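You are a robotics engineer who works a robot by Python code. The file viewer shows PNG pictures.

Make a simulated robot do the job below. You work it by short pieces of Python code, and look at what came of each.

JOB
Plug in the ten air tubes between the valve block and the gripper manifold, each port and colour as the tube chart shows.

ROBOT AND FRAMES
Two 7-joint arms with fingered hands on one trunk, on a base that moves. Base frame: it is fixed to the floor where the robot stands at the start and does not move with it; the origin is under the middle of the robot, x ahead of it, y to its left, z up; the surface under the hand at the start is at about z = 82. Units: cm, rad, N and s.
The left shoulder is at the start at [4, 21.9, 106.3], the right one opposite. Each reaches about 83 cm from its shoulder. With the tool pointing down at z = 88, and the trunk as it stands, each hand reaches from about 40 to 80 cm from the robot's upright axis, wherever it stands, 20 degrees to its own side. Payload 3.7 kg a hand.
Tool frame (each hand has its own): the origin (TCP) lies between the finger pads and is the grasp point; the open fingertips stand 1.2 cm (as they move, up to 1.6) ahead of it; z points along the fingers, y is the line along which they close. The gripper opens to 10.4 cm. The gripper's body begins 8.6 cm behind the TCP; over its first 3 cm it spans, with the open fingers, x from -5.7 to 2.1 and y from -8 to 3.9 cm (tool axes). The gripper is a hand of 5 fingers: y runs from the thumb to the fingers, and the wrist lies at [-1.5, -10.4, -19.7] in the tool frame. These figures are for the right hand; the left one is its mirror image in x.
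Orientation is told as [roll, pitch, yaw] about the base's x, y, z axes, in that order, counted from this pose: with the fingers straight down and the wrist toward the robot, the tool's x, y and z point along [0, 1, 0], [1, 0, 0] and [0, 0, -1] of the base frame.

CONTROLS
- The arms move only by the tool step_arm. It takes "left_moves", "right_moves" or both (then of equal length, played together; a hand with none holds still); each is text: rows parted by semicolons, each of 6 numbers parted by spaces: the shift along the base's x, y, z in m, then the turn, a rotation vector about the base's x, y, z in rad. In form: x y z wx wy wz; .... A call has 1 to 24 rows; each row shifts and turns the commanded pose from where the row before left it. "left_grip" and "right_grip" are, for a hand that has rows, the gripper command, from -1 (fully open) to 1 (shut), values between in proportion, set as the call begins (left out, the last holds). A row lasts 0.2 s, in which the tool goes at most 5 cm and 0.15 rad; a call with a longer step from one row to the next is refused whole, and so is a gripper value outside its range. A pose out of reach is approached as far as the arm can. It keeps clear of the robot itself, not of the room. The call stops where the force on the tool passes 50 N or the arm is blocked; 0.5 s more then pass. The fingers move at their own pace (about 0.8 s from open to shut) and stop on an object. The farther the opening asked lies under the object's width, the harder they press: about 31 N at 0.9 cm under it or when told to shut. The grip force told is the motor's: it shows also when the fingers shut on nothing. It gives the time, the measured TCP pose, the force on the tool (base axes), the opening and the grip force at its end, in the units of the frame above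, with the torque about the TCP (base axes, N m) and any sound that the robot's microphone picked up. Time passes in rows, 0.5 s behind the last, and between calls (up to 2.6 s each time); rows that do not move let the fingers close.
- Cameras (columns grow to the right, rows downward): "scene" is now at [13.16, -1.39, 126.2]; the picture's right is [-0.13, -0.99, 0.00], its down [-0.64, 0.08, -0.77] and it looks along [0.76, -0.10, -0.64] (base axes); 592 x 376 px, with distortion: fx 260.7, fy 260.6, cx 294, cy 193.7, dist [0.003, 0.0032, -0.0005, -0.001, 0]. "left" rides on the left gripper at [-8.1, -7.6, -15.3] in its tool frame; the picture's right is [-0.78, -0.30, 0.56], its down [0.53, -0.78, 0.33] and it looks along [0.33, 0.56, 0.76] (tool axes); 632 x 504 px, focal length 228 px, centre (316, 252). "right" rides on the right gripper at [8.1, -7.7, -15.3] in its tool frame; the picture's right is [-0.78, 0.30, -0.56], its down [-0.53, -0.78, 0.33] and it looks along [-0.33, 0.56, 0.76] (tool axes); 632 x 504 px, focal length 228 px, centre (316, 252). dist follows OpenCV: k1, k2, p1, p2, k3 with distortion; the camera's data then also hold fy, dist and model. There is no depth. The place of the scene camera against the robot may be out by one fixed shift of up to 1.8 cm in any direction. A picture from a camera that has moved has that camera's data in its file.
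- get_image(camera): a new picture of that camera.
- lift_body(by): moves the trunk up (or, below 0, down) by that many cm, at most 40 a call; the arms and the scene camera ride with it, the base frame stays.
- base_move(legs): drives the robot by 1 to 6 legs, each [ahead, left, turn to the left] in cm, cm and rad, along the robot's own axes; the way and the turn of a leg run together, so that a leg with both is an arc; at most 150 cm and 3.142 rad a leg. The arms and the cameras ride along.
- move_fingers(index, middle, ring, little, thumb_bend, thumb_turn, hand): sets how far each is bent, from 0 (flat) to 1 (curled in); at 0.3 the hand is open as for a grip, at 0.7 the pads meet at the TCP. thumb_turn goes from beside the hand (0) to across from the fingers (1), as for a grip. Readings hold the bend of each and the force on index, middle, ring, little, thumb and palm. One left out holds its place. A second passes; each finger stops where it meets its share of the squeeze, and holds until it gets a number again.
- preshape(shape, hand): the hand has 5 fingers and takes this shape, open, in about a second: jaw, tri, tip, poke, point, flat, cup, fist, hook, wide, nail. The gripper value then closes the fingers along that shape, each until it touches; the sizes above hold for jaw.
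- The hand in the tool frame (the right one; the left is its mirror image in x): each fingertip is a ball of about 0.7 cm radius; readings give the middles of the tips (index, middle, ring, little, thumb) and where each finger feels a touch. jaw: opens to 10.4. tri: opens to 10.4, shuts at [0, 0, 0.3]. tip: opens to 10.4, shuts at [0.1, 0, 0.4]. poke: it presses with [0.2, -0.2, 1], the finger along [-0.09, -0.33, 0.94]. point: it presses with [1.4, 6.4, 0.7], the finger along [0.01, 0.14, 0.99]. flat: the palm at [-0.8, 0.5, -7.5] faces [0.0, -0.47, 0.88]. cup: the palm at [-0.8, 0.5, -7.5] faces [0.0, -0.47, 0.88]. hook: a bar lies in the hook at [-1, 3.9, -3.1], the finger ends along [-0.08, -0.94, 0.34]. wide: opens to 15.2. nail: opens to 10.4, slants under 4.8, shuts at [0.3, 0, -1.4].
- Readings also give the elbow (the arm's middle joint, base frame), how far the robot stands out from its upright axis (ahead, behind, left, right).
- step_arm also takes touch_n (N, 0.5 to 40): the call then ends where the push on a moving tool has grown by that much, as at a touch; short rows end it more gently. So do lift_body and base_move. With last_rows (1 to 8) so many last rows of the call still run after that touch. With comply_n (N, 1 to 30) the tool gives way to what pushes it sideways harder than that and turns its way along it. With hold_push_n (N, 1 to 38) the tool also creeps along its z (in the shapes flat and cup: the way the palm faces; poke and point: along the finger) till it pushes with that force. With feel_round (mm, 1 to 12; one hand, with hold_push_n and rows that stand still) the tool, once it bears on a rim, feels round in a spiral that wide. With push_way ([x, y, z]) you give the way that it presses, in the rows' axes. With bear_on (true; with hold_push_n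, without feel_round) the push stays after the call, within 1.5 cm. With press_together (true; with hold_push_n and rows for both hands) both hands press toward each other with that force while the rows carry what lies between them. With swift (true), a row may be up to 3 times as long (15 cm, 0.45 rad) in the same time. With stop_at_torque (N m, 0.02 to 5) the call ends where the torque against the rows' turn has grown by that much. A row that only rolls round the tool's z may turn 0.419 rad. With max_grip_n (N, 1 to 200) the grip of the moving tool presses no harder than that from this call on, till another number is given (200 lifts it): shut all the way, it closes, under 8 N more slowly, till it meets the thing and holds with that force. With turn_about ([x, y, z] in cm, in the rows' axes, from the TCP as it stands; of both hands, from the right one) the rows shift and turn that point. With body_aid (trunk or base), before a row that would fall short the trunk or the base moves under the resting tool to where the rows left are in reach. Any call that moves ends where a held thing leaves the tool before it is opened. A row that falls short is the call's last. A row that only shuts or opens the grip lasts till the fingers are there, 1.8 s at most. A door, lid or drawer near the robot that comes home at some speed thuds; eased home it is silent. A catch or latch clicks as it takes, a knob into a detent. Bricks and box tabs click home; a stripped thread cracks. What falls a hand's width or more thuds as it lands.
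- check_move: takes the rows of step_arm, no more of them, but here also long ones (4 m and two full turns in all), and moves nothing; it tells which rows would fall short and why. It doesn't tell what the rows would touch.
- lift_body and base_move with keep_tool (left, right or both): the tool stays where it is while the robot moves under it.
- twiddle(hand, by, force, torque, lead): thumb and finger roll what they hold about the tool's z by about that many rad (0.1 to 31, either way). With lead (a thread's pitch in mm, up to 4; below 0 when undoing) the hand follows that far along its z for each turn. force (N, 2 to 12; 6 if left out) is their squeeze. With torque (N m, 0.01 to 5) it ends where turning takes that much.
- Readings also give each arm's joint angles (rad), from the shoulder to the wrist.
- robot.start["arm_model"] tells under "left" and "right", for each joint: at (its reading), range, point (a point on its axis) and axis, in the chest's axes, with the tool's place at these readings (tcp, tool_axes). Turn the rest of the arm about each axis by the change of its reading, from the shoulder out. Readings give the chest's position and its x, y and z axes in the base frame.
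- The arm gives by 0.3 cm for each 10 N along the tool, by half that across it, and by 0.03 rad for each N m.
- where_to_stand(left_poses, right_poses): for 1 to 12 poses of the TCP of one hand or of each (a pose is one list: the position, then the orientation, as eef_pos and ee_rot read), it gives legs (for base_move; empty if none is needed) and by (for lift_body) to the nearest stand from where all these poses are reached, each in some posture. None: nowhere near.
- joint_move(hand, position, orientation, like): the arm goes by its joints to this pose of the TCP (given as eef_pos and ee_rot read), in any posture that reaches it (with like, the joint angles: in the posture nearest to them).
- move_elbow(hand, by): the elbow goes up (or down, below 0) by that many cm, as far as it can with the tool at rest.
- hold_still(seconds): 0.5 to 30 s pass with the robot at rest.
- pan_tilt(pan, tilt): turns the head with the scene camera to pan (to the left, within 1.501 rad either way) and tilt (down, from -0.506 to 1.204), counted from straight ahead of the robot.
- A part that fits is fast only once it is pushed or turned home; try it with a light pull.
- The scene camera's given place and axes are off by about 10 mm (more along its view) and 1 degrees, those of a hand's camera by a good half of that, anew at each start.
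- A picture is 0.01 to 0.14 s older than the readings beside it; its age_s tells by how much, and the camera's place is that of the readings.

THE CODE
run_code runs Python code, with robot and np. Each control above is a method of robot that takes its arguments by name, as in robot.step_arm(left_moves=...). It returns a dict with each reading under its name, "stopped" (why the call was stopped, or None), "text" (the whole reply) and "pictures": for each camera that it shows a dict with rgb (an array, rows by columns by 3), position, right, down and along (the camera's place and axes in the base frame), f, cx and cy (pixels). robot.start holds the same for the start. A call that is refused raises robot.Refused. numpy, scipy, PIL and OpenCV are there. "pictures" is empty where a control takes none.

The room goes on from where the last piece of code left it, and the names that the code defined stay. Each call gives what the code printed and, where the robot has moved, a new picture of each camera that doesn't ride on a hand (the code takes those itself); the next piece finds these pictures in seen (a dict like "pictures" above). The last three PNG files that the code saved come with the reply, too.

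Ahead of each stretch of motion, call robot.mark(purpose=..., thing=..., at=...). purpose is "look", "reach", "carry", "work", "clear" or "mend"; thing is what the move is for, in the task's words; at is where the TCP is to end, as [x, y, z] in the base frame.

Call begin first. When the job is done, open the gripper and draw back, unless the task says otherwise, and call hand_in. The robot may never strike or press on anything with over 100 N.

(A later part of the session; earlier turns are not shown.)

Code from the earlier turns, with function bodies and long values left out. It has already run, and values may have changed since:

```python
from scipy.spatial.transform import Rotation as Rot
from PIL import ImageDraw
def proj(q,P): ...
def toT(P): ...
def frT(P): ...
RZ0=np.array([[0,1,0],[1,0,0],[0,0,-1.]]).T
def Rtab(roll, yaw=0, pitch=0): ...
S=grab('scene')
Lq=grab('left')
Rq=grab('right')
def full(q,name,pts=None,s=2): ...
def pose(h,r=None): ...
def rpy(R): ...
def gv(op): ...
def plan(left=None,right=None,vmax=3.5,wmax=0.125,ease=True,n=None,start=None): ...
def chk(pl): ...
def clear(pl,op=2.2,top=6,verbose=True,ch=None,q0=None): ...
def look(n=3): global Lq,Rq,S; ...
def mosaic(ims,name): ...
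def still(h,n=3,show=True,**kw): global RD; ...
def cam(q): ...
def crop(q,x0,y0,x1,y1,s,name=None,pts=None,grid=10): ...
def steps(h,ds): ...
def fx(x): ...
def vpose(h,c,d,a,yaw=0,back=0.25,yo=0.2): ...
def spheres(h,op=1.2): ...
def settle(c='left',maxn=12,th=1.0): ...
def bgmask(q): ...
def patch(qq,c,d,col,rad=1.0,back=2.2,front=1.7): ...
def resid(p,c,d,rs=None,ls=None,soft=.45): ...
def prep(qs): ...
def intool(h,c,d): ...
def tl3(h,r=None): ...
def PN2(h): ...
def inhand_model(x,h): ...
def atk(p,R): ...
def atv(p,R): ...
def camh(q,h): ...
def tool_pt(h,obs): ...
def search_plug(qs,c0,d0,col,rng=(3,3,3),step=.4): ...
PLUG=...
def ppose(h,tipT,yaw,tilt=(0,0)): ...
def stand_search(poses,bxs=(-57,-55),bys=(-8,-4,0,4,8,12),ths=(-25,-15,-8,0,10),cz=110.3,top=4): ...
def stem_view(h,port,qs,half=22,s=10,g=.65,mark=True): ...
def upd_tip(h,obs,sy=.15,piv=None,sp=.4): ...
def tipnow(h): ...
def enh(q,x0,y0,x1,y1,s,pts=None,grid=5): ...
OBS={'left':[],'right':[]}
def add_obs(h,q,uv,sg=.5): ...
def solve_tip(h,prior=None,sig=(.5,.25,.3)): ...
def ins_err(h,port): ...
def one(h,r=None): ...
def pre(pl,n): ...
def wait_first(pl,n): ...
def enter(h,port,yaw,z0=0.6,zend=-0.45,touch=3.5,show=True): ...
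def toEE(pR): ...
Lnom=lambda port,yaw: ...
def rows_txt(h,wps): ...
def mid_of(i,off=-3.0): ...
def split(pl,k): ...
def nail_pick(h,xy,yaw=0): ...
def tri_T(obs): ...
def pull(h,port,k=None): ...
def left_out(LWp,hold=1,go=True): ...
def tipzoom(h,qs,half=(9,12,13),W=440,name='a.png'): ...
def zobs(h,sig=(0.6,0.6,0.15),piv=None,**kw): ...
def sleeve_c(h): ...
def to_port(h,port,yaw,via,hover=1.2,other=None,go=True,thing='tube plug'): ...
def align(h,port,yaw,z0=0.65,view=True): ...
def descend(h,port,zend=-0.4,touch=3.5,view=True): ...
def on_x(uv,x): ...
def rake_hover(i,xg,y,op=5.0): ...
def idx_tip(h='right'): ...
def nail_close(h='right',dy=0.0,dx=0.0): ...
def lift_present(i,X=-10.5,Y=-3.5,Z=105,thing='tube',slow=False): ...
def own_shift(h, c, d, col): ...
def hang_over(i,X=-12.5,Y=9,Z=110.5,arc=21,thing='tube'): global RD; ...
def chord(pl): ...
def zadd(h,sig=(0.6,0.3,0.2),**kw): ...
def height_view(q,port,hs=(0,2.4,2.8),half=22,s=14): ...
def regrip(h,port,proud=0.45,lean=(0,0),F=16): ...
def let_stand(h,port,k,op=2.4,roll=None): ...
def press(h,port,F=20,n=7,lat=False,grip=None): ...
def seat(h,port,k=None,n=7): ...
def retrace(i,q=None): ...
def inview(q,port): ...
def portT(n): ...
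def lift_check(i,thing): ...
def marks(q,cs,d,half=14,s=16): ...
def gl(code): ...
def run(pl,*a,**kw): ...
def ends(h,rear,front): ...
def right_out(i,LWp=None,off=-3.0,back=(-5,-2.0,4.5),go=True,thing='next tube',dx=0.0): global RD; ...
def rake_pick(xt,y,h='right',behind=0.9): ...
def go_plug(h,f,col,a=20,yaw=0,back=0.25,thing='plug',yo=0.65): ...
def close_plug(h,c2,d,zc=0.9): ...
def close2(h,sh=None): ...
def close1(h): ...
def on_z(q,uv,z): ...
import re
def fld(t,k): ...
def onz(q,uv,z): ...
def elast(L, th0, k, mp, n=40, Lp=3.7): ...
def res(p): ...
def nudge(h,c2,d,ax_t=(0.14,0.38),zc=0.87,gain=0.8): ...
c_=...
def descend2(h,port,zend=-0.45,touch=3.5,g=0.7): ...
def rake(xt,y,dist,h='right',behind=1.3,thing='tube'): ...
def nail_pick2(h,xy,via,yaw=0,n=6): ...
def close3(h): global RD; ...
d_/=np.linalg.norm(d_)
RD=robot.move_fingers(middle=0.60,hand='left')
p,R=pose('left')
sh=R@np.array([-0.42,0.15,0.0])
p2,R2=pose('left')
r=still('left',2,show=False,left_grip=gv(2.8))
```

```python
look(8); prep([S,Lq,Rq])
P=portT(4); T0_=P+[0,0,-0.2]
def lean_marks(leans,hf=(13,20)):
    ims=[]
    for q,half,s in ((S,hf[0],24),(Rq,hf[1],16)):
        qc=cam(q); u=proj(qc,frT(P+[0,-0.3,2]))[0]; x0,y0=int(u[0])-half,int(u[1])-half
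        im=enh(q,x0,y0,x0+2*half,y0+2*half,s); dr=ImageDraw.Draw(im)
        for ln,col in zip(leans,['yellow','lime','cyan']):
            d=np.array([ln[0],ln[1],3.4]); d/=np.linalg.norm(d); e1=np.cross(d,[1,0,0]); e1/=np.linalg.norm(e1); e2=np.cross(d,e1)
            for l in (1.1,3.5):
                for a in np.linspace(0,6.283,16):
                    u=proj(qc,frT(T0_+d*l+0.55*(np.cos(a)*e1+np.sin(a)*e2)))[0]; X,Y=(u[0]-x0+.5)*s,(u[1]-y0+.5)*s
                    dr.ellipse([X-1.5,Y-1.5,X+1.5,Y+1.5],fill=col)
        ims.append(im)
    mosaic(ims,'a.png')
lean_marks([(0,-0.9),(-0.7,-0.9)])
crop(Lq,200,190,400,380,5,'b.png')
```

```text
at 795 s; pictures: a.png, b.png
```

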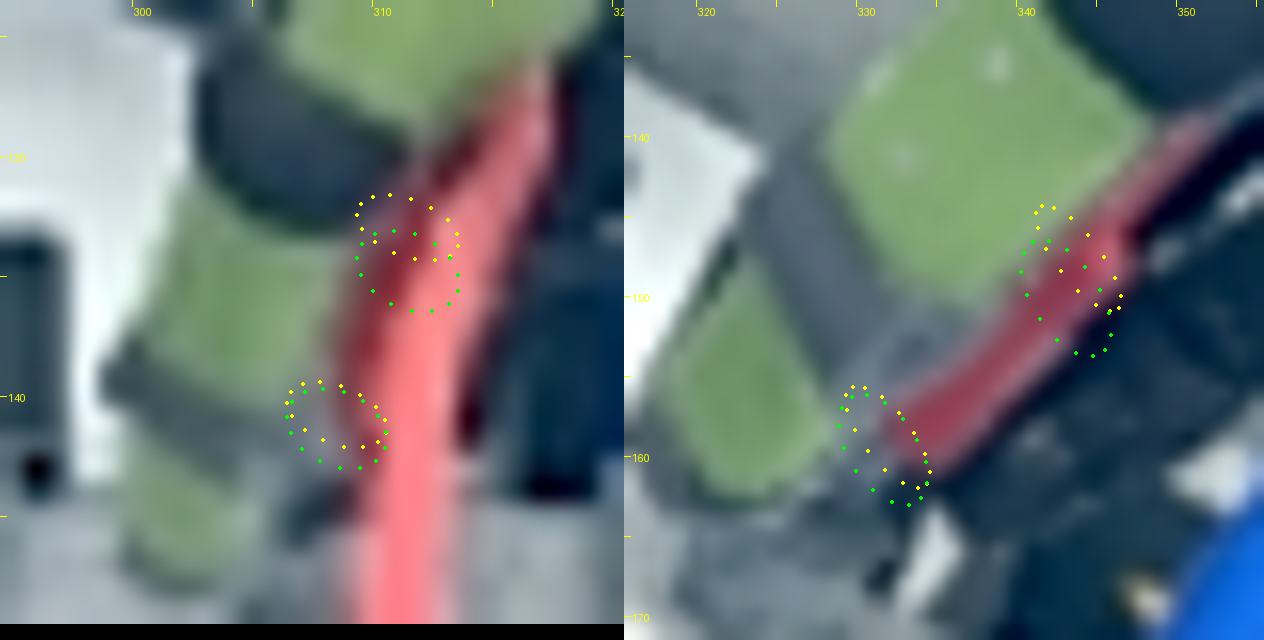

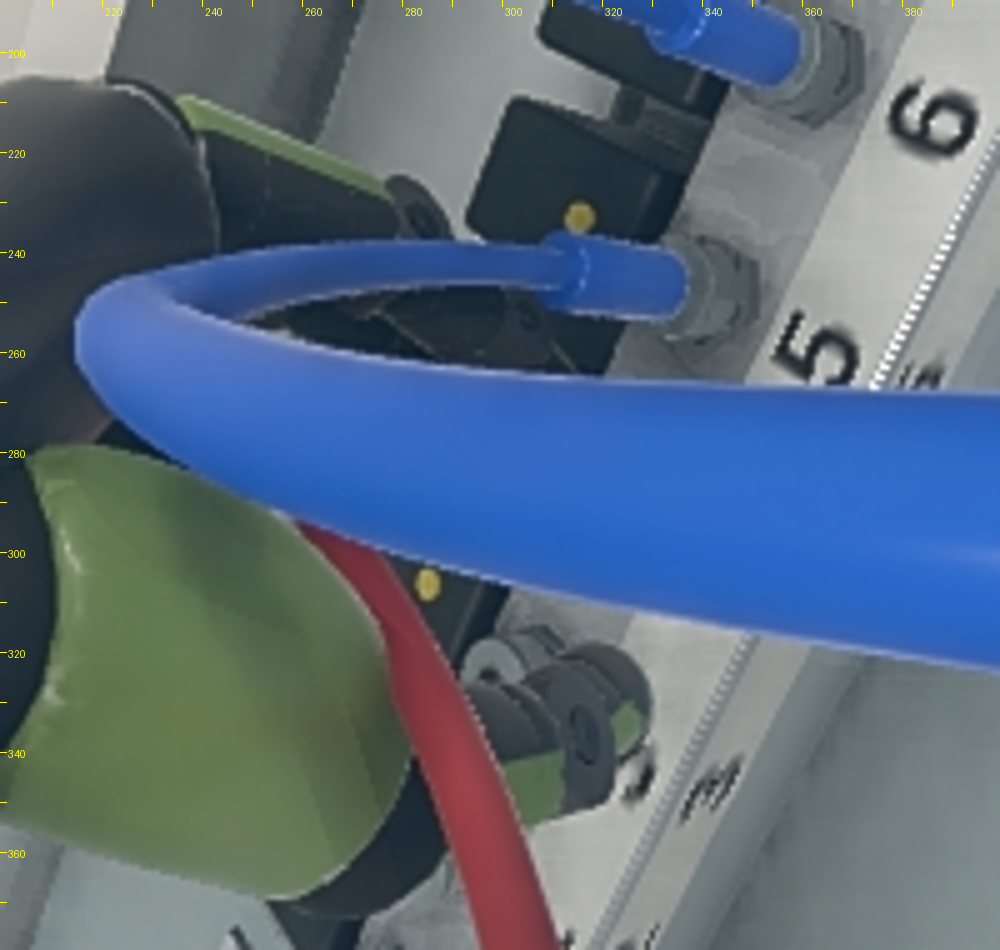

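```python
du=np.array([0.15,-0.95,3.4]); du/=np.linalg.norm(du)
R2=Rtab(6,-28,3) ; print(rpy(R2))
R2=Rot.from_euler('z',-28,degrees=True).as_matrix()@Rot.from_euler('xy',[6,3],degrees=True).as_matrix()@RZ0
tgt=T0_+du*2.85-R2@np.array([0.05,0.35,0.35]); p,R=pose('left'); print(tgt,tgt-p,'plug in tool',R2.T@-du)
pl=plan(left=[(tgt,R2)],n=4); clear(pl,top=2)
r=run(pl,show=False,left_grip=gv(1.8)); one('left',r); print(tl3('left'))
look(5); prep([S,Lq,Rq]); lean_marks([(0.15,-0.95),(0,0)]); crop(Lq,270,255,350,335,9,'b.png')
```

```text
[  6.   3. -28.]
[12.8   5.32 91.26] [ 0.63 -0.84  1.09] plug in tool [ 0.11 -0.11  0.99]
rows 4 [((0.1, 'itip', 0), ('l', 'vports')), ((1.2, 'mdip', 0), ('l', 'sol'))] LR (4.8, 'fa3/cam', 0) {'left': array([0.  , 0.37]), 'right': array([0.  , 0.41])}
t796.8 left p [12.47  5.27 91.14] F [-0.8, 1.2, -0.9] mean None ff [0.0, 0.1, 0.0, 0.0, 0.1, 0.1] stop  {}
t796.8 gf 0.0 ff [0.0, 0.1, 0.0, 0.0, 0.1, 0.1] tips [[-0.92, 1.66, 0.43], [0.88, 1.62, 0.35], [-0.02, -1.66, 0.41]] touch []
at 797 s; pictures: scene, a.png, b.png
```

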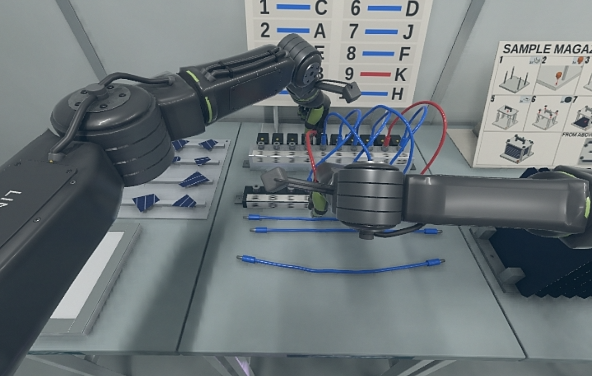

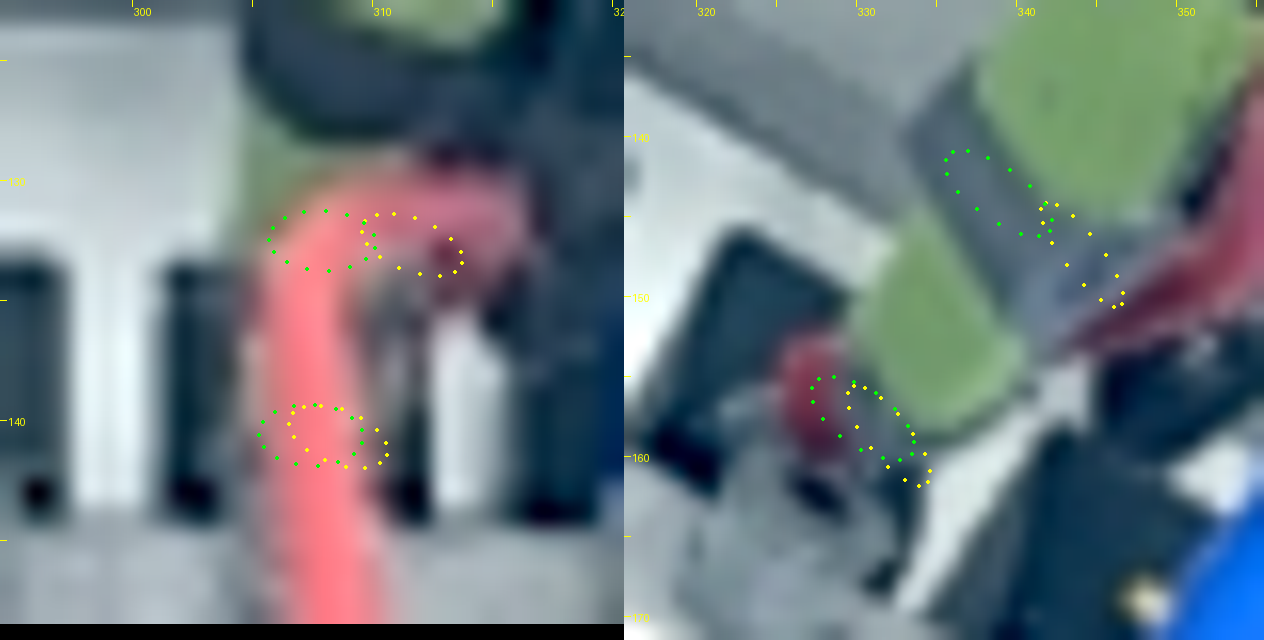

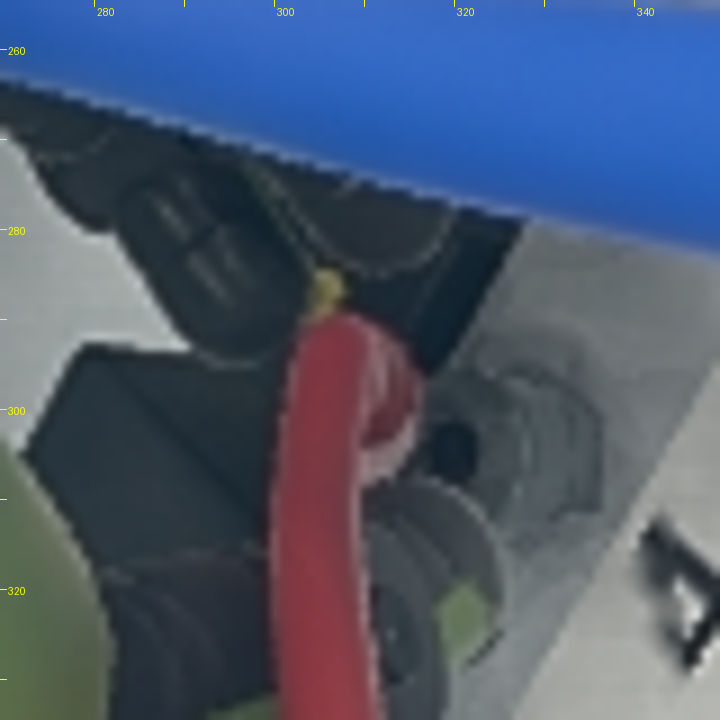

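```python
look(8); prep([S,Lq,Rq])
mosaic([enh(S,292,120,328,156,14),enh(Rq,310,125,366,175,12)],'a.png'); full(Rq,'b.png',s=2)
p,R=pose('left')
for dist in (17.5,18,18.5,19,19.5):
    qc=cam(Lq); ray=np.array(qc['along'])+np.array(qc['right'])*(309.5-qc['cx'])/qc['f']+np.array(qc['down'])*(299-qc['cy'])/qc['f']; ray/=np.linalg.norm(ray)
    X=np.array(qc['position'])+ray*dist; print(dist,R.T@(toT(X)-p),toT(X)-P,proj(cam(Rq),X)[0],proj(cam(S),X)[0])
```

```text
17.5 [-0.36 -0.2  -0.24] [-0.89 -0.99  2.99] [343.23 152.06] [311.96 135.73]
18 [-0.13 -0.01  0.16] [-0.61 -0.83  2.61] [340.99 152.82] [311.18 136.38]
18.5 [0.1  0.18 0.56] [-0.34 -0.66  2.22] [338.8  153.57] [310.41 137.02]
19 [0.33 0.37 0.96] [-0.06 -0.5   1.84] [336.67 154.3 ] [309.64 137.66]
19.5 [0.56 0.57 1.36] [ 0.22 -0.34  1.46] [334.6  155.01] [308.89 138.28]
at 797 s; pictures: a.png, b.png
```

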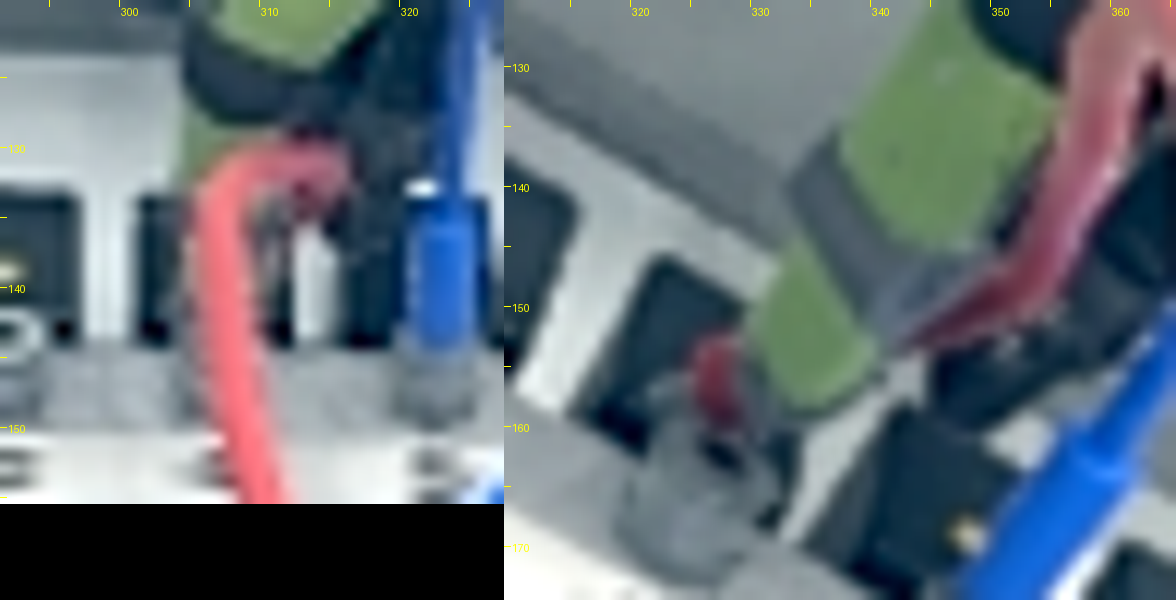

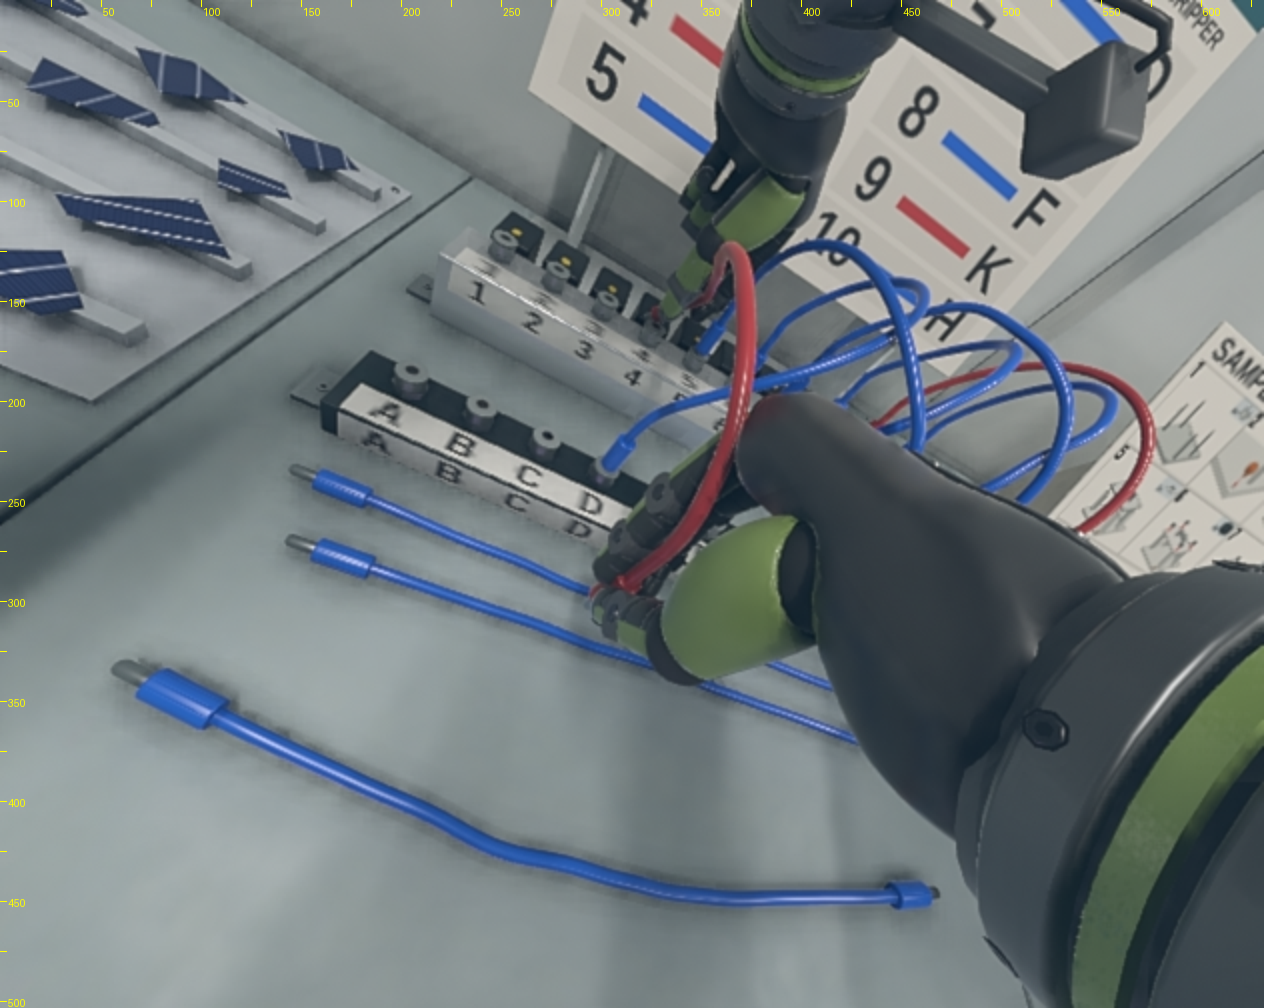

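```python
Fr,rf=tri_T([(Lq,(310.3,301.5)),(Rq,(327.5,156.5))]); Fr=toT(Fr); print(Fr-P,rf)
qc=cam(Lq); ray=np.array(qc['along'])+np.array(qc['right'])*(309.7-qc['cx'])/qc['f']+np.array(qc['down'])*(298.3-qc['cy'])/qc['f']; ray/=np.linalg.norm(ray)
best=min((abs(np.linalg.norm(toT(np.array(qc['position'])+ray*t)-Fr)-2.4),t) for t in np.arange(17,20,0.02))
Re=toT(np.array(qc['position'])+ray*best[1]); c_=(Re+Fr)/2; d_=(Fr-Re)/np.linalg.norm(Fr-Re); print(Re-P,d_,intool('left',c_,d_))
mosaic([marks(S,[c_],d_,14,16),marks(Lq,[c_],d_,16,14),marks(Rq,[c_],d_,22,12)],'a.png')
```

```text
Traceback (most recent call last):
  File "code331", line 1, in <module>
    Fr,rf=tri_T([(Lq,(310.3,301.5)),(Rq,(327.5,156.5))]); Fr=toT(Fr); print(Fr-P,rf)
          ~~~~~^^^^^^^^^^^^^^^^^^^^^^^^^^^^^^^^^^^^^^^^^
  File "code117", line 2, in tri_T
    X=tri([(cam(q),uv) for q,uv in obs])
  File "code3", line 28, in tri
    d=ray(q,uv)[0];M=np.eye(3)-np.outer(d,d);A+=M;b+=M@q['position']
      ~~~^^^^^^
TypeError: 'numpy.ndarray' object is not callable
at 797 s; pictures: none, as the robot has not moved
```

```python
import linecache, ast
def restore(name):
    src=None
    for k in sorted([k for k in linecache.cache if re.fullmatch(r'code\d+',k)],key=lambda s:int(s[4:])):
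        txt=''.join(linecache.getlines(k))
        try: tree=ast.parse(txt)
        except Exception: continue
        for n in tree.body:
            if isinstance(n,ast.FunctionDef) and n.name==name: src=ast.get_source_segment(txt,n)
    exec(src,globals()); return src
print(restore('ray'))
# any other helper overwritten?
names=set()
for k in [k for k in linecache.cache if re.fullmatch(r'code\d+',k)]:
    try: tree=ast.parse(''.join(linecache.getlines(k)))
    except Exception: continue
    names|={n.name for n in tree.body if isinstance(n,ast.FunctionDef)}
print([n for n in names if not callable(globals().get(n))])
Fr,rf=tri_T([(Lq,(310.3,301.5)),(Rq,(327.5,156.5))]); Fr=toT(Fr); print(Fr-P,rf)
qc=cam(Lq); rv=ray(qc,(309.7,298.3))[0]; rv=rv/np.linalg.norm(rv)
best=min((abs(np.linalg.norm(toT(np.array(qc['position'])+rv*t)-Fr)-2.4),t) for t in np.arange(17,20,0.02))
Re=toT(np.array(qc['position'])+rv*best[1]); c_=(Re+Fr)/2; d_=(Fr-Re)/np.linalg.norm(Fr-Re); print(Re-P,d_,intool('left',c_,d_))
mosaic([marks(S,[c_],d_,14,16),marks(Lq,[c_],d_,16,14),marks(Rq,[c_],d_,22,12)],'a.png')
```

```text
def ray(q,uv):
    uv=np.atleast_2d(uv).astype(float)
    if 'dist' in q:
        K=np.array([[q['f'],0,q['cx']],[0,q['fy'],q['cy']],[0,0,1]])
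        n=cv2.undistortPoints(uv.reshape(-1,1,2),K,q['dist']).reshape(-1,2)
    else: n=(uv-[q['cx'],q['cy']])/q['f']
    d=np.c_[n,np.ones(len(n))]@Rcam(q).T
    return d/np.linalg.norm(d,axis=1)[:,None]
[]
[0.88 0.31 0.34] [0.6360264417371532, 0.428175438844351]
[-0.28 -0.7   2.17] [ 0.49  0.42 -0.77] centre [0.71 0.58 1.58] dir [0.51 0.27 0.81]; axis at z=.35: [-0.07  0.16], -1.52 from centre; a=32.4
at 797 s; pictures: a.png
```

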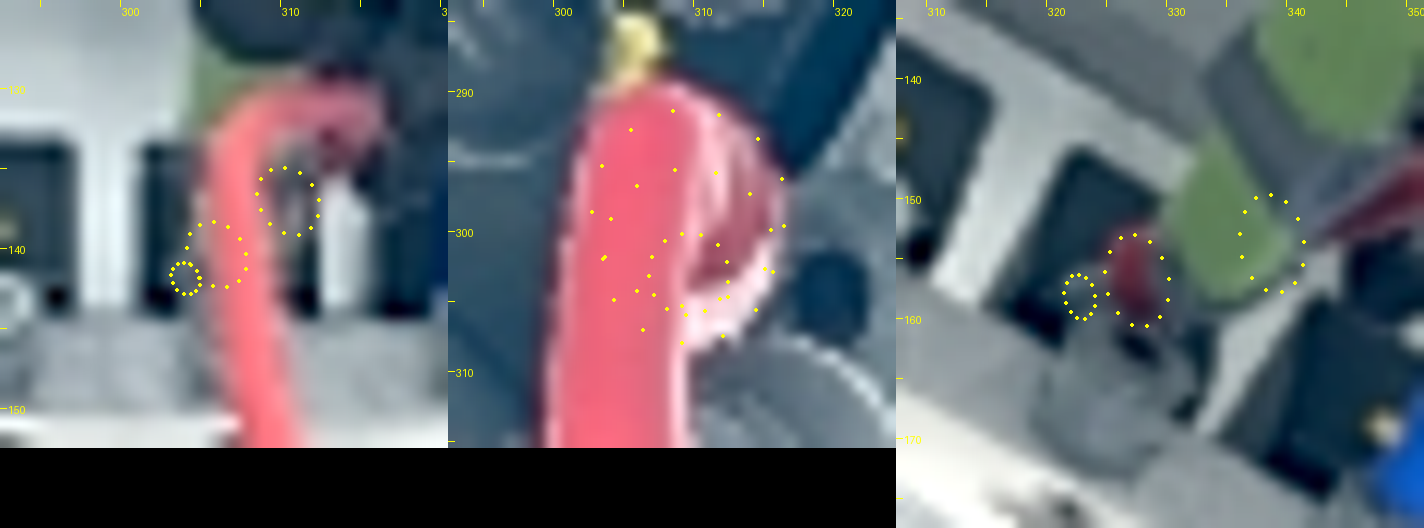

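```python
Re=P+np.array([-0.33,-0.63,2.12]); d_=np.array([0.52,0.38,-0.76]); d_/=np.linalg.norm(d_); c_=Re+1.2*d_
R2=Rot.from_euler('z',-28,degrees=True).as_matrix()@Rot.from_euler('xy',[13,-10],degrees=True).as_matrix()@RZ0
tgt=Re+d_*0.65-R2@np.array([0.12,0.35,0.35]); p,R=pose('left'); print(tgt,tgt-p,'plug in tool',R2.T@d_)
pl=plan(left=[(tgt,R2)],n=4); o=clear(pl,op=1.8,top=4)
r=run(pl,show=False,hold=1); one('left',r); print(tl3('left'))
look(5); prep([S,Lq,Rq]); print(intool('left',c_,d_))
mosaic([marks(S,[c_],d_,14,16),marks(Lq,[c_],d_,18,12),marks(Rq,[c_],d_,22,12)],'a.png')
```

```text
[12.58  5.64 90.23] [ 0.11  0.37 -0.91] plug in tool [0.39 0.15 0.91]
rows 4 [((0.7, 'ttip', 4), ('l', 'vports')), ((1.6, 'itip', 4), ('l', 'sol')), ((1.9, 'ttip', 4), ('l', 'valve')), ((3.7, 'lmcp', 0), ('l', 'chart'))] LR (4.6, 'cam/rmcp', 4) {'left': array([0.  , 0.47]), 'right': array([0.  , 0.41])}
t798.7 left p [12.83  5.84 90.4 ] F [0.0, 0.3, -0.5] mean None ff [0.0, 0.0, 0.1, 0.0, 0.2, 0.0] stop  {}
t798.7 gf 0.0 ff [0.0, 0.0, 0.1, 0.0, 0.2, 0.0] tips [[-0.92, 1.66, 0.43], [0.88, 1.62, 0.35], [-0.02, -1.66, 0.41]] touch []
centre [0.01 0.27 0.93] dir [0.39 0.14 0.91]; axis at z=.35: [-0.24  0.18], -0.63 from centre; a=23.0
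at 799 s; pictures: scene, a.png
```

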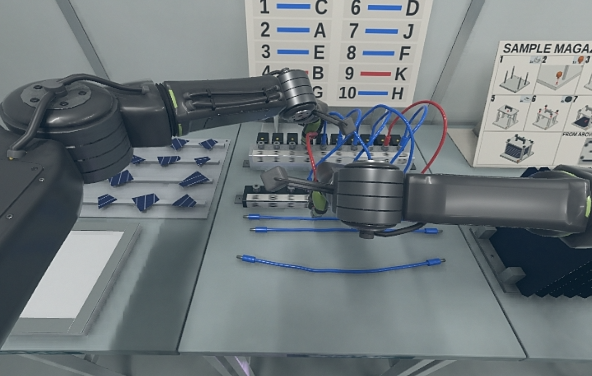

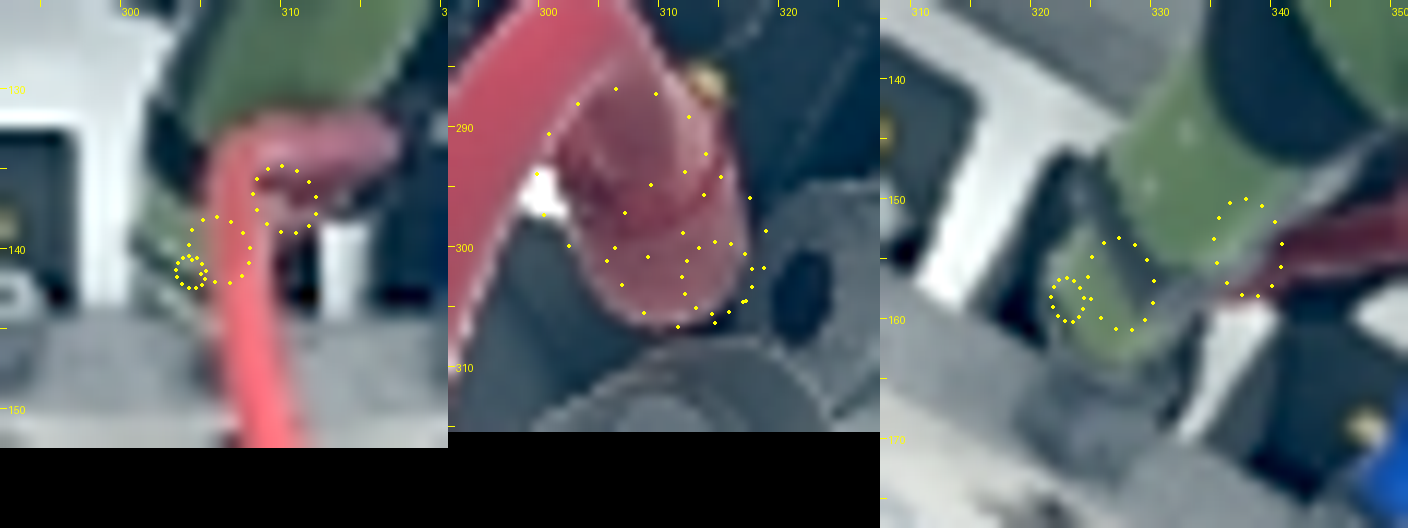

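```python
A,ra=tri_T([(S,(310.6,137.6)),(Lq,(308.2,291.8)),(Rq,(338.3,155.6))]); Re=toT(A); print(Re-P,ra)
qc=cam(Lq); rv=ray(qc,(310.5,300.0))[0]
ts=np.arange(19.5,23,0.02); best=min((abs(np.linalg.norm(toT(np.array(qc['position'])+rv*t)-Re)-2.4),t) for t in ts)
Fr=toT(np.array(qc['position'])+rv*best[1]); c_=(Re+Fr)/2; d_=(Fr-Re)/np.linalg.norm(Fr-Re); print(Fr-P,d_,intool('left',c_,d_))
mosaic([marks(S,[c_],d_,14,16),marks(Lq,[c_],d_,18,12),marks(Rq,[c_],d_,22,12)],'a.png')
```

```text
[-0.14 -0.75  1.88] [0.2633240872105761, 0.9945675856608173, 0.30467758813152024]
[1.21 0.44 0.29] [ 0.56  0.5  -0.66] centre [0.1  0.45 1.1 ] dir [0.53 0.14 0.84]; axis at z=.35: [-0.38  0.32], -0.90 from centre; a=32.0
at 799 s; pictures: a.png
```

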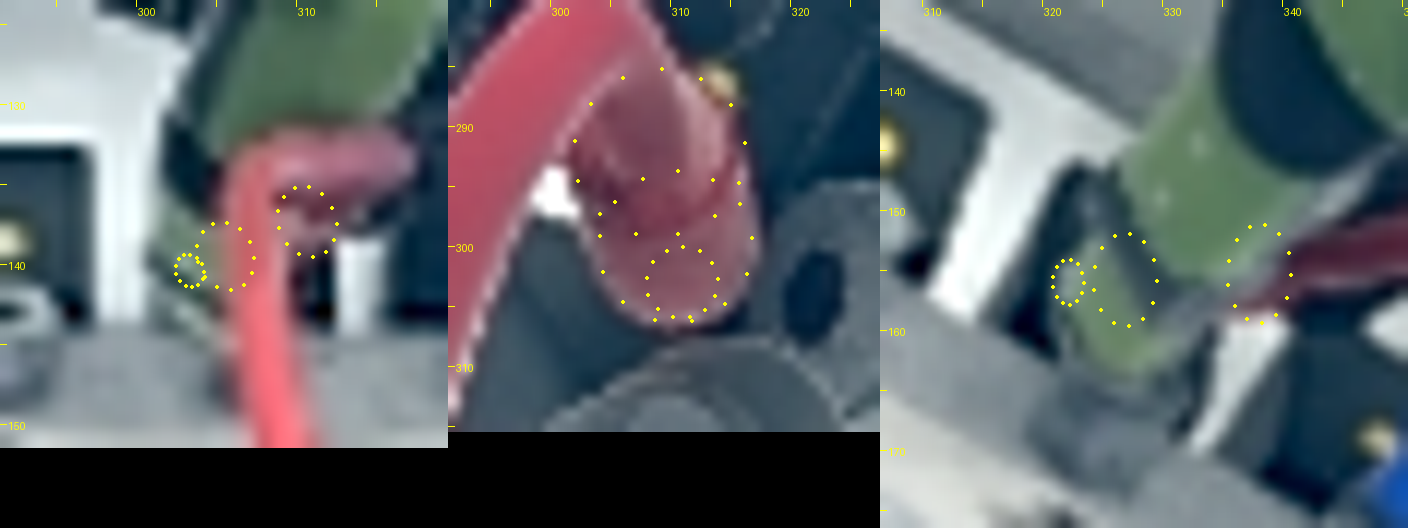

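```python
nudge('left',c_,d_,ax_t=(0.08,0.35),zc=0.70,gain=0.9)
h='left'
r=still(h,4,show=False,max_grip_n=12,left_grip=gv(0.1)); print(tl3(h)); one(h,r)
ff=r['left_finger forces']
if min(ff[0],ff[1],ff[4])>1.5:
    p,R=pose(h)
    R3=Rot.from_euler('z',-28,degrees=True).as_matrix()@Rot.from_euler('xy',[3,-6],degrees=True).as_matrix()@RZ0
    pl=plan(left=[(p+[-0.2,0,1.3],R),(p+[-0.3,0.1,2.7],R3)],n=4)
    r=run(pl,show=False); print(tl3(h)); one(h,r)
PLUG[h]={'tip':np.array([0.9,0.1,2.9]),'d':np.array([0.3,-0.05,1.]),'piv':sleeve_c(h)}; OBS[h]=[]
look(3); prep([S,Lq,Rq]); tipzoom(h,[S,Rq,Lq],half=(12,18,22))
```

```text
shift [-0.2   0.04  0.4 ]
centre [0.36 0.43 0.64] dir [0.53 0.14 0.84]; axis at z=.35: [0.18 0.38], -0.35 from centre; a=32.0
t800.9 gf 8.4 ff [2.6, 5.9, 0.0, 0.0, 6.7, 0.1] tips [[-0.89, 0.36, 0.36], [1.03, 1.12, 0.36], [-0.02, -0.89, 0.23]] touch [[-0.49, 0.52, -0.46], [0.7, 0.67, 0.46], [0.11, -0.42, 0.19]]
t800.9 left p [12.87  5.69 89.93] F [0.9, 0.2, 0.3] mean [0.14, 0.2, 0.08] ff [2.6, 5.9, 0.0, 0.0, 6.7, 0.1] stop  {}
t802.4 gf 8.7 ff [2.8, 5.7, 0.0, 0.0, 7.5, 0.0] tips [[-0.89, 0.35, 0.37], [1.03, 1.12, 0.36], [-0.07, -0.86, 0.36]] touch [[-0.54, 0.32, -0.3], [0.77, 0.71, 0.53], [0.05, -0.28, 0.24]]
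t802.4 left p [12.49  5.73 92.66] F [-0.2, 0.1, 0.2] mean None ff [2.8, 5.7, 0.0, 0.0, 7.5, 0.0] stop  {}
scene x0,y0 294 126 s 18 offX 0 pred [305.7 137.6] -> picture [220. 217.]
right x0,y0 312 134 s 12 offX 432 pred [330.1 151.9] -> picture [655. 221.]
left x0,y0 295 286 s 10 offX 864 pred [317.1 307.7] -> picture [1090.  222.]
at 805 s; pictures: scene, a.png
```

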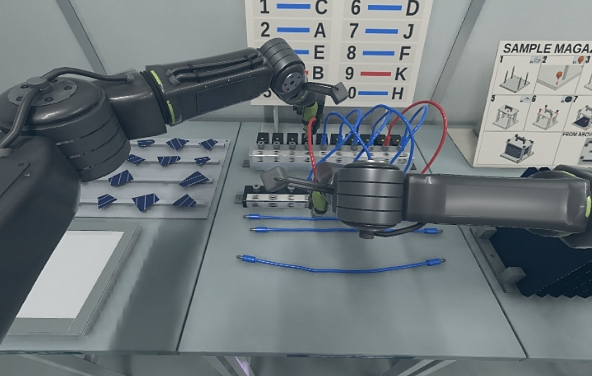

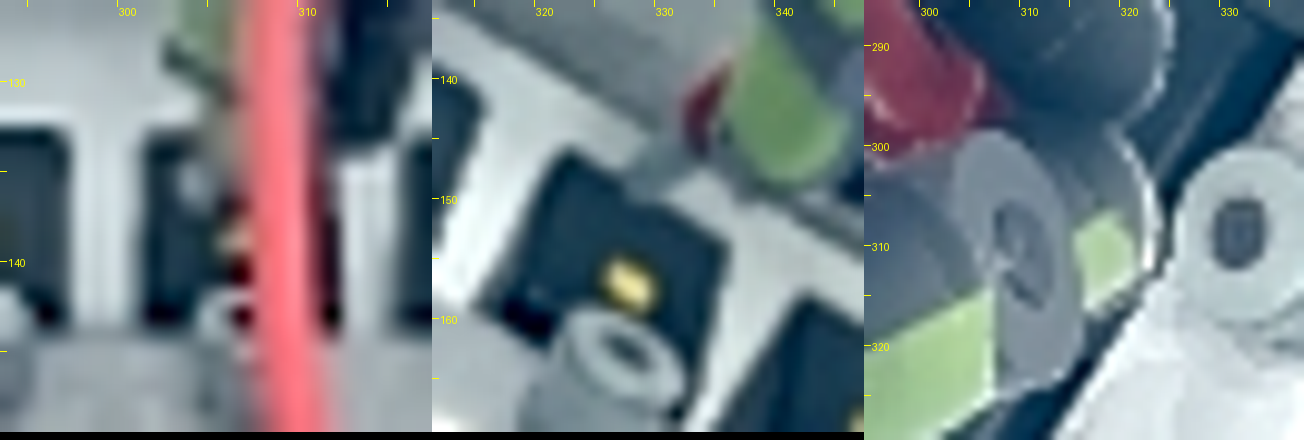

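```python
zobs('left',sig=(0.7,0.7,0.4),scene=(201,186,0.4),right=(650,176,0.35)); print(PLUG['left'],ins_err('left',4))
p,R=pose('left'); dW=R@PLUG['left']['d']; print(dW); c=p+R@PLUG['left']['tip']-dW*2.3
mosaic([marks(S,[c],dW,14,16),marks(Rq,[c],dW,22,10),marks(Lq,[c],dW,26,9)],'a.png')
```

```text
left tip [1.34 0.33 2.68] sd [0.13 0.32 0.22] d [ 0.43 -0.01  0.9 ] res [-0.1 -0.1 -0.   0.1  0.6  0.3 -0.6] | world [13.71  6.76 90.11]
{'tip': array([1.34, 0.33, 2.68]), 'd': array([ 0.43, -0.01,  0.9 ]), 'piv': array([0.15, 0.35, 0.16])} [0.69 0.75 1.75]
[ 0.3   0.38 -0.88]
at 805 s; pictures: a.png
```

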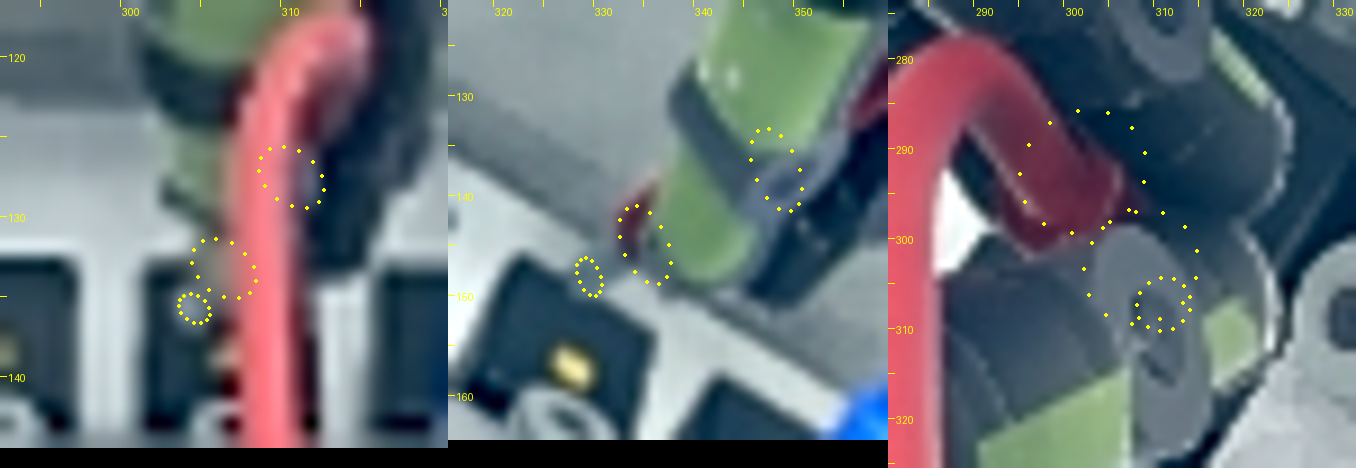

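```python
PLUG['left']['tip']=np.array([1.3,0.35,2.66]); PLUG['left']['d']=np.array([0.39,0.02,0.92]); PLUG['left']['piv']=np.array([0.22,0.3,0.1])
pA=ppose('left',portT(4)+[0,0,0.8],-22); print(pA[0],rpy(pA[1])); pl=plan(left=[pA],n=6); clear(pl,top=3); print(chk(pl))
robot.mark(purpose='work',thing='red tube plug into valve port 4',at=list(frT(pA[0]+[0,0,-1.8])))
r=run(pl,show=False); print(tl3('left'),ins_err('left',4))
look(5); prep([S,Lq,Rq]); tipzoom('left',[S,Rq,Lq],half=(9,12,22))
```

```text
[12.68  5.97 92.12] [-22.97   1.15 -22.23]
rows 6 [((2.2, 'mdip', 6), ('l', 'vports')), ((2.6, 'lmcp', 6), ('l', 'chart')), ((2.7, 'mdip', 6), ('l', 'sol'))] LR (8.3, 'cam/palm', 0) {'left': array([0. , 0.6]), 'right': array([0.  , 0.42])}
(6, 'every row is in reach')
t807.1 gf 7.7 ff [0.0, 6.0, 0.0, 0.0, 7.9, 0.1] tips [[-0.8, 0.3, 0.36], [1.03, 1.12, 0.36], [-0.15, -0.83, 0.29]] touch [[0.69, 0.75, 0.52], [-0.01, -0.26, 0.29]] [-0.    0.03  0.82]
scene x0,y0 298 131 s 24 offX 0 pred [307.5 140.5] -> picture [239. 240.]
right x0,y0 318 146 s 18 offX 432 pred [330.3 158. ] -> picture [662. 226.]
left x0,y0 289 285 s 10 offX 864 pred [310.7 306.8] -> picture [1086.  223.]
at 813 s; pictures: scene, a.png
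```

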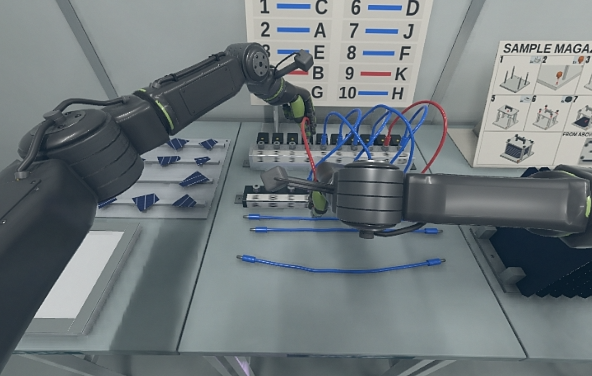

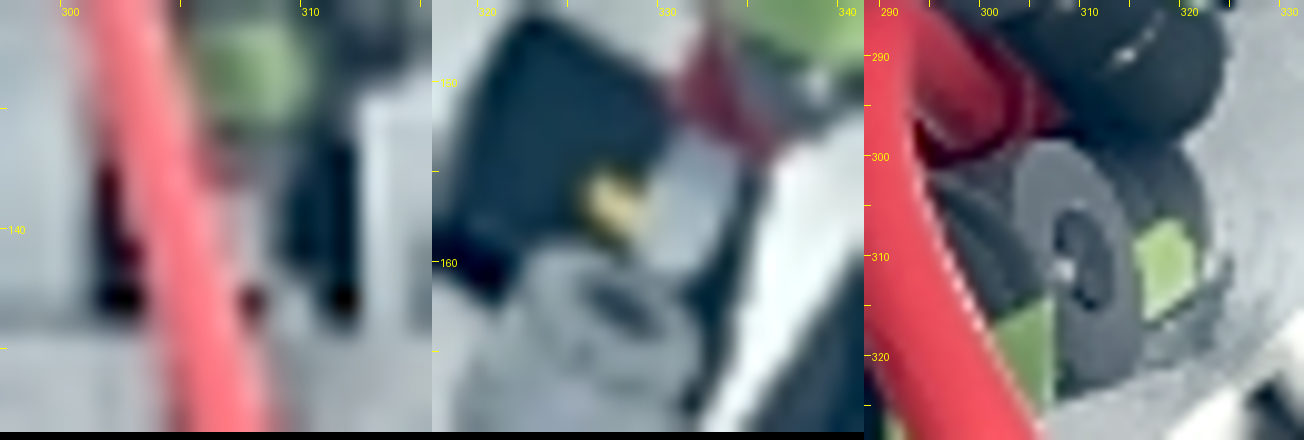

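```python
PLUG['left']['piv']=np.array([0.33,0.25,0.3])
zobs('left',sig=(0.35,0.25,0.12),piv=np.array([0.33,0.25,0.3]),scene=(250,250,0.4),right=(677,228,0.3)); print(PLUG['left'],ins_err('left',4))
r=descend2('left',4,zend=-0.5,touch=3.0,g=0.9)
```

```text
left tip [1.15 0.29 2.64] sd [0.09 0.18 0.07] d [0.33 0.02 0.94] res [-0.1 -1.1 -0.2  0.4 -0.4 -0.2 -0.1] | world [12.91  5.93 89.25]
{'tip': array([1.15, 0.29, 2.64]), 'd': array([0.33, 0.02, 0.94]), 'piv': array([0.33, 0.25, 0.3 ])} [-0.1  -0.07  0.9 ]
t817.6 left p [12.78  5.9  91.06] F [-0.2, 0.9, 0.7] mean None ff [0.0, 10.0, 0.0, 0.0, 11.6, 0.1] stop stopped in row 6 (left hand): the force on the tool changed  {}
err [-0.01 -0.17 -0.18]
t817.6 gf 11.8 ff [0.0, 10.0, 0.0, 0.0, 11.6, 0.1] tips [[-0.8, 0.3, 0.36], [1.03, 1.12, 0.36], [-0.21, -0.72, 0.22]] touch [[0.7, 0.66, 0.55], [-0.15, -0.33, 0.22]]
sleeve rel port [ 0.06 -0.02  2.29]
scene x0,y0 299 135 s 24 offX 0 pred [308.1 143.8] -> picture [231. 223.]
right x0,y0 315 151 s 16 offX 432 pred [328.2 164.1] -> picture [651. 218.]
left x0,y0 300 292 s 15 offX 848 pred [314.1 306. ] -> picture [1068.  217.]
at 818 s; pictures: scene, a.png
```

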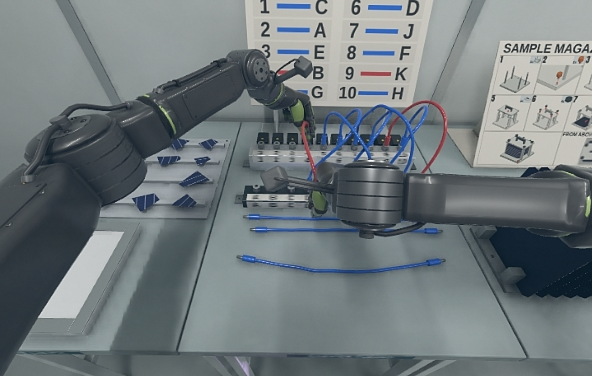

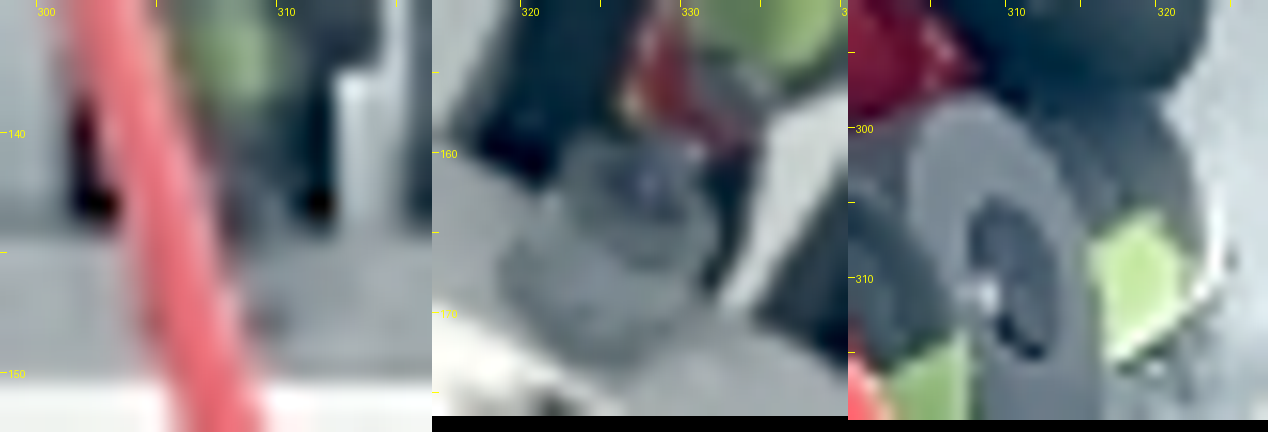

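```python
ok=seat('left',4); print(ok)
```

```text
t819.3 left p [12.89  5.77 89.78] F [0.3, -0.6, 14.9] mean [0.77, -0.11, 9.58] ff [5.1, 15.0, 0.0, 0.0, 11.9, 0.0] stop  {}
err [ 0.14 -0.33 -1.46]
t819.3 gf 11.7 ff [5.1, 15.0, 0.0, 0.0, 11.9, 0.0] tips [[-0.81, 0.18, 0.27], [0.89, 1.0, 0.36], [-0.38, -0.69, 0.3]] touch [[-0.37, 0.21, -0.21], [0.84, 0.69, 0.6], [-0.09, -0.4, 0.16]]
False
at 819 s; pictures: scene, a.png
```

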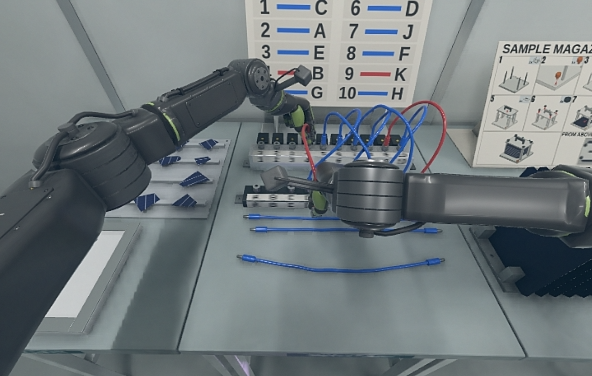

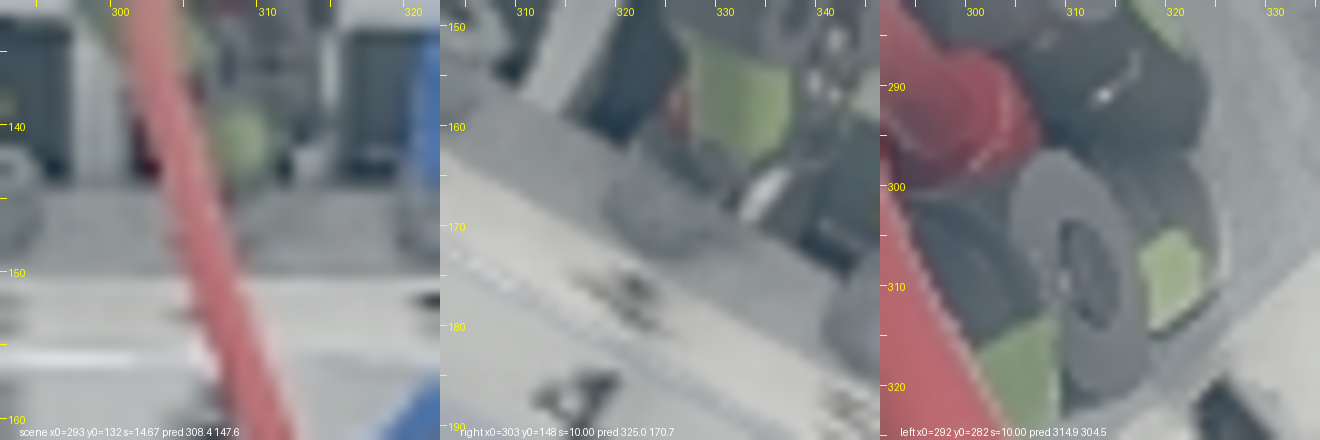

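```python
let_stand('left',4,11,roll=-9)
```

```text
t820.0 left p [12.79  5.83 89.93] F [2.1, -1.3, 0.8] mean None ff [4.8, 12.4, 0.1, 0.0, 10.3, 0.0] stop  {}
t821.9 left p [12.73  6.37 91.23] F [-1.1, 0.2, 0.1] mean None ff [0.0, 0.0, 0.0, 0.1, 0.0, 0.0] stop  {}
t821.9 gf 0.0 ff [0.0, 0.0, 0.0, 0.1, 0.0, 0.0] tips [[-0.82, 1.91, 0.39], [0.89, 1.95, 0.48], [0.04, -1.98, 0.33]] touch []
at 825 s; pictures: scene, a.png
```

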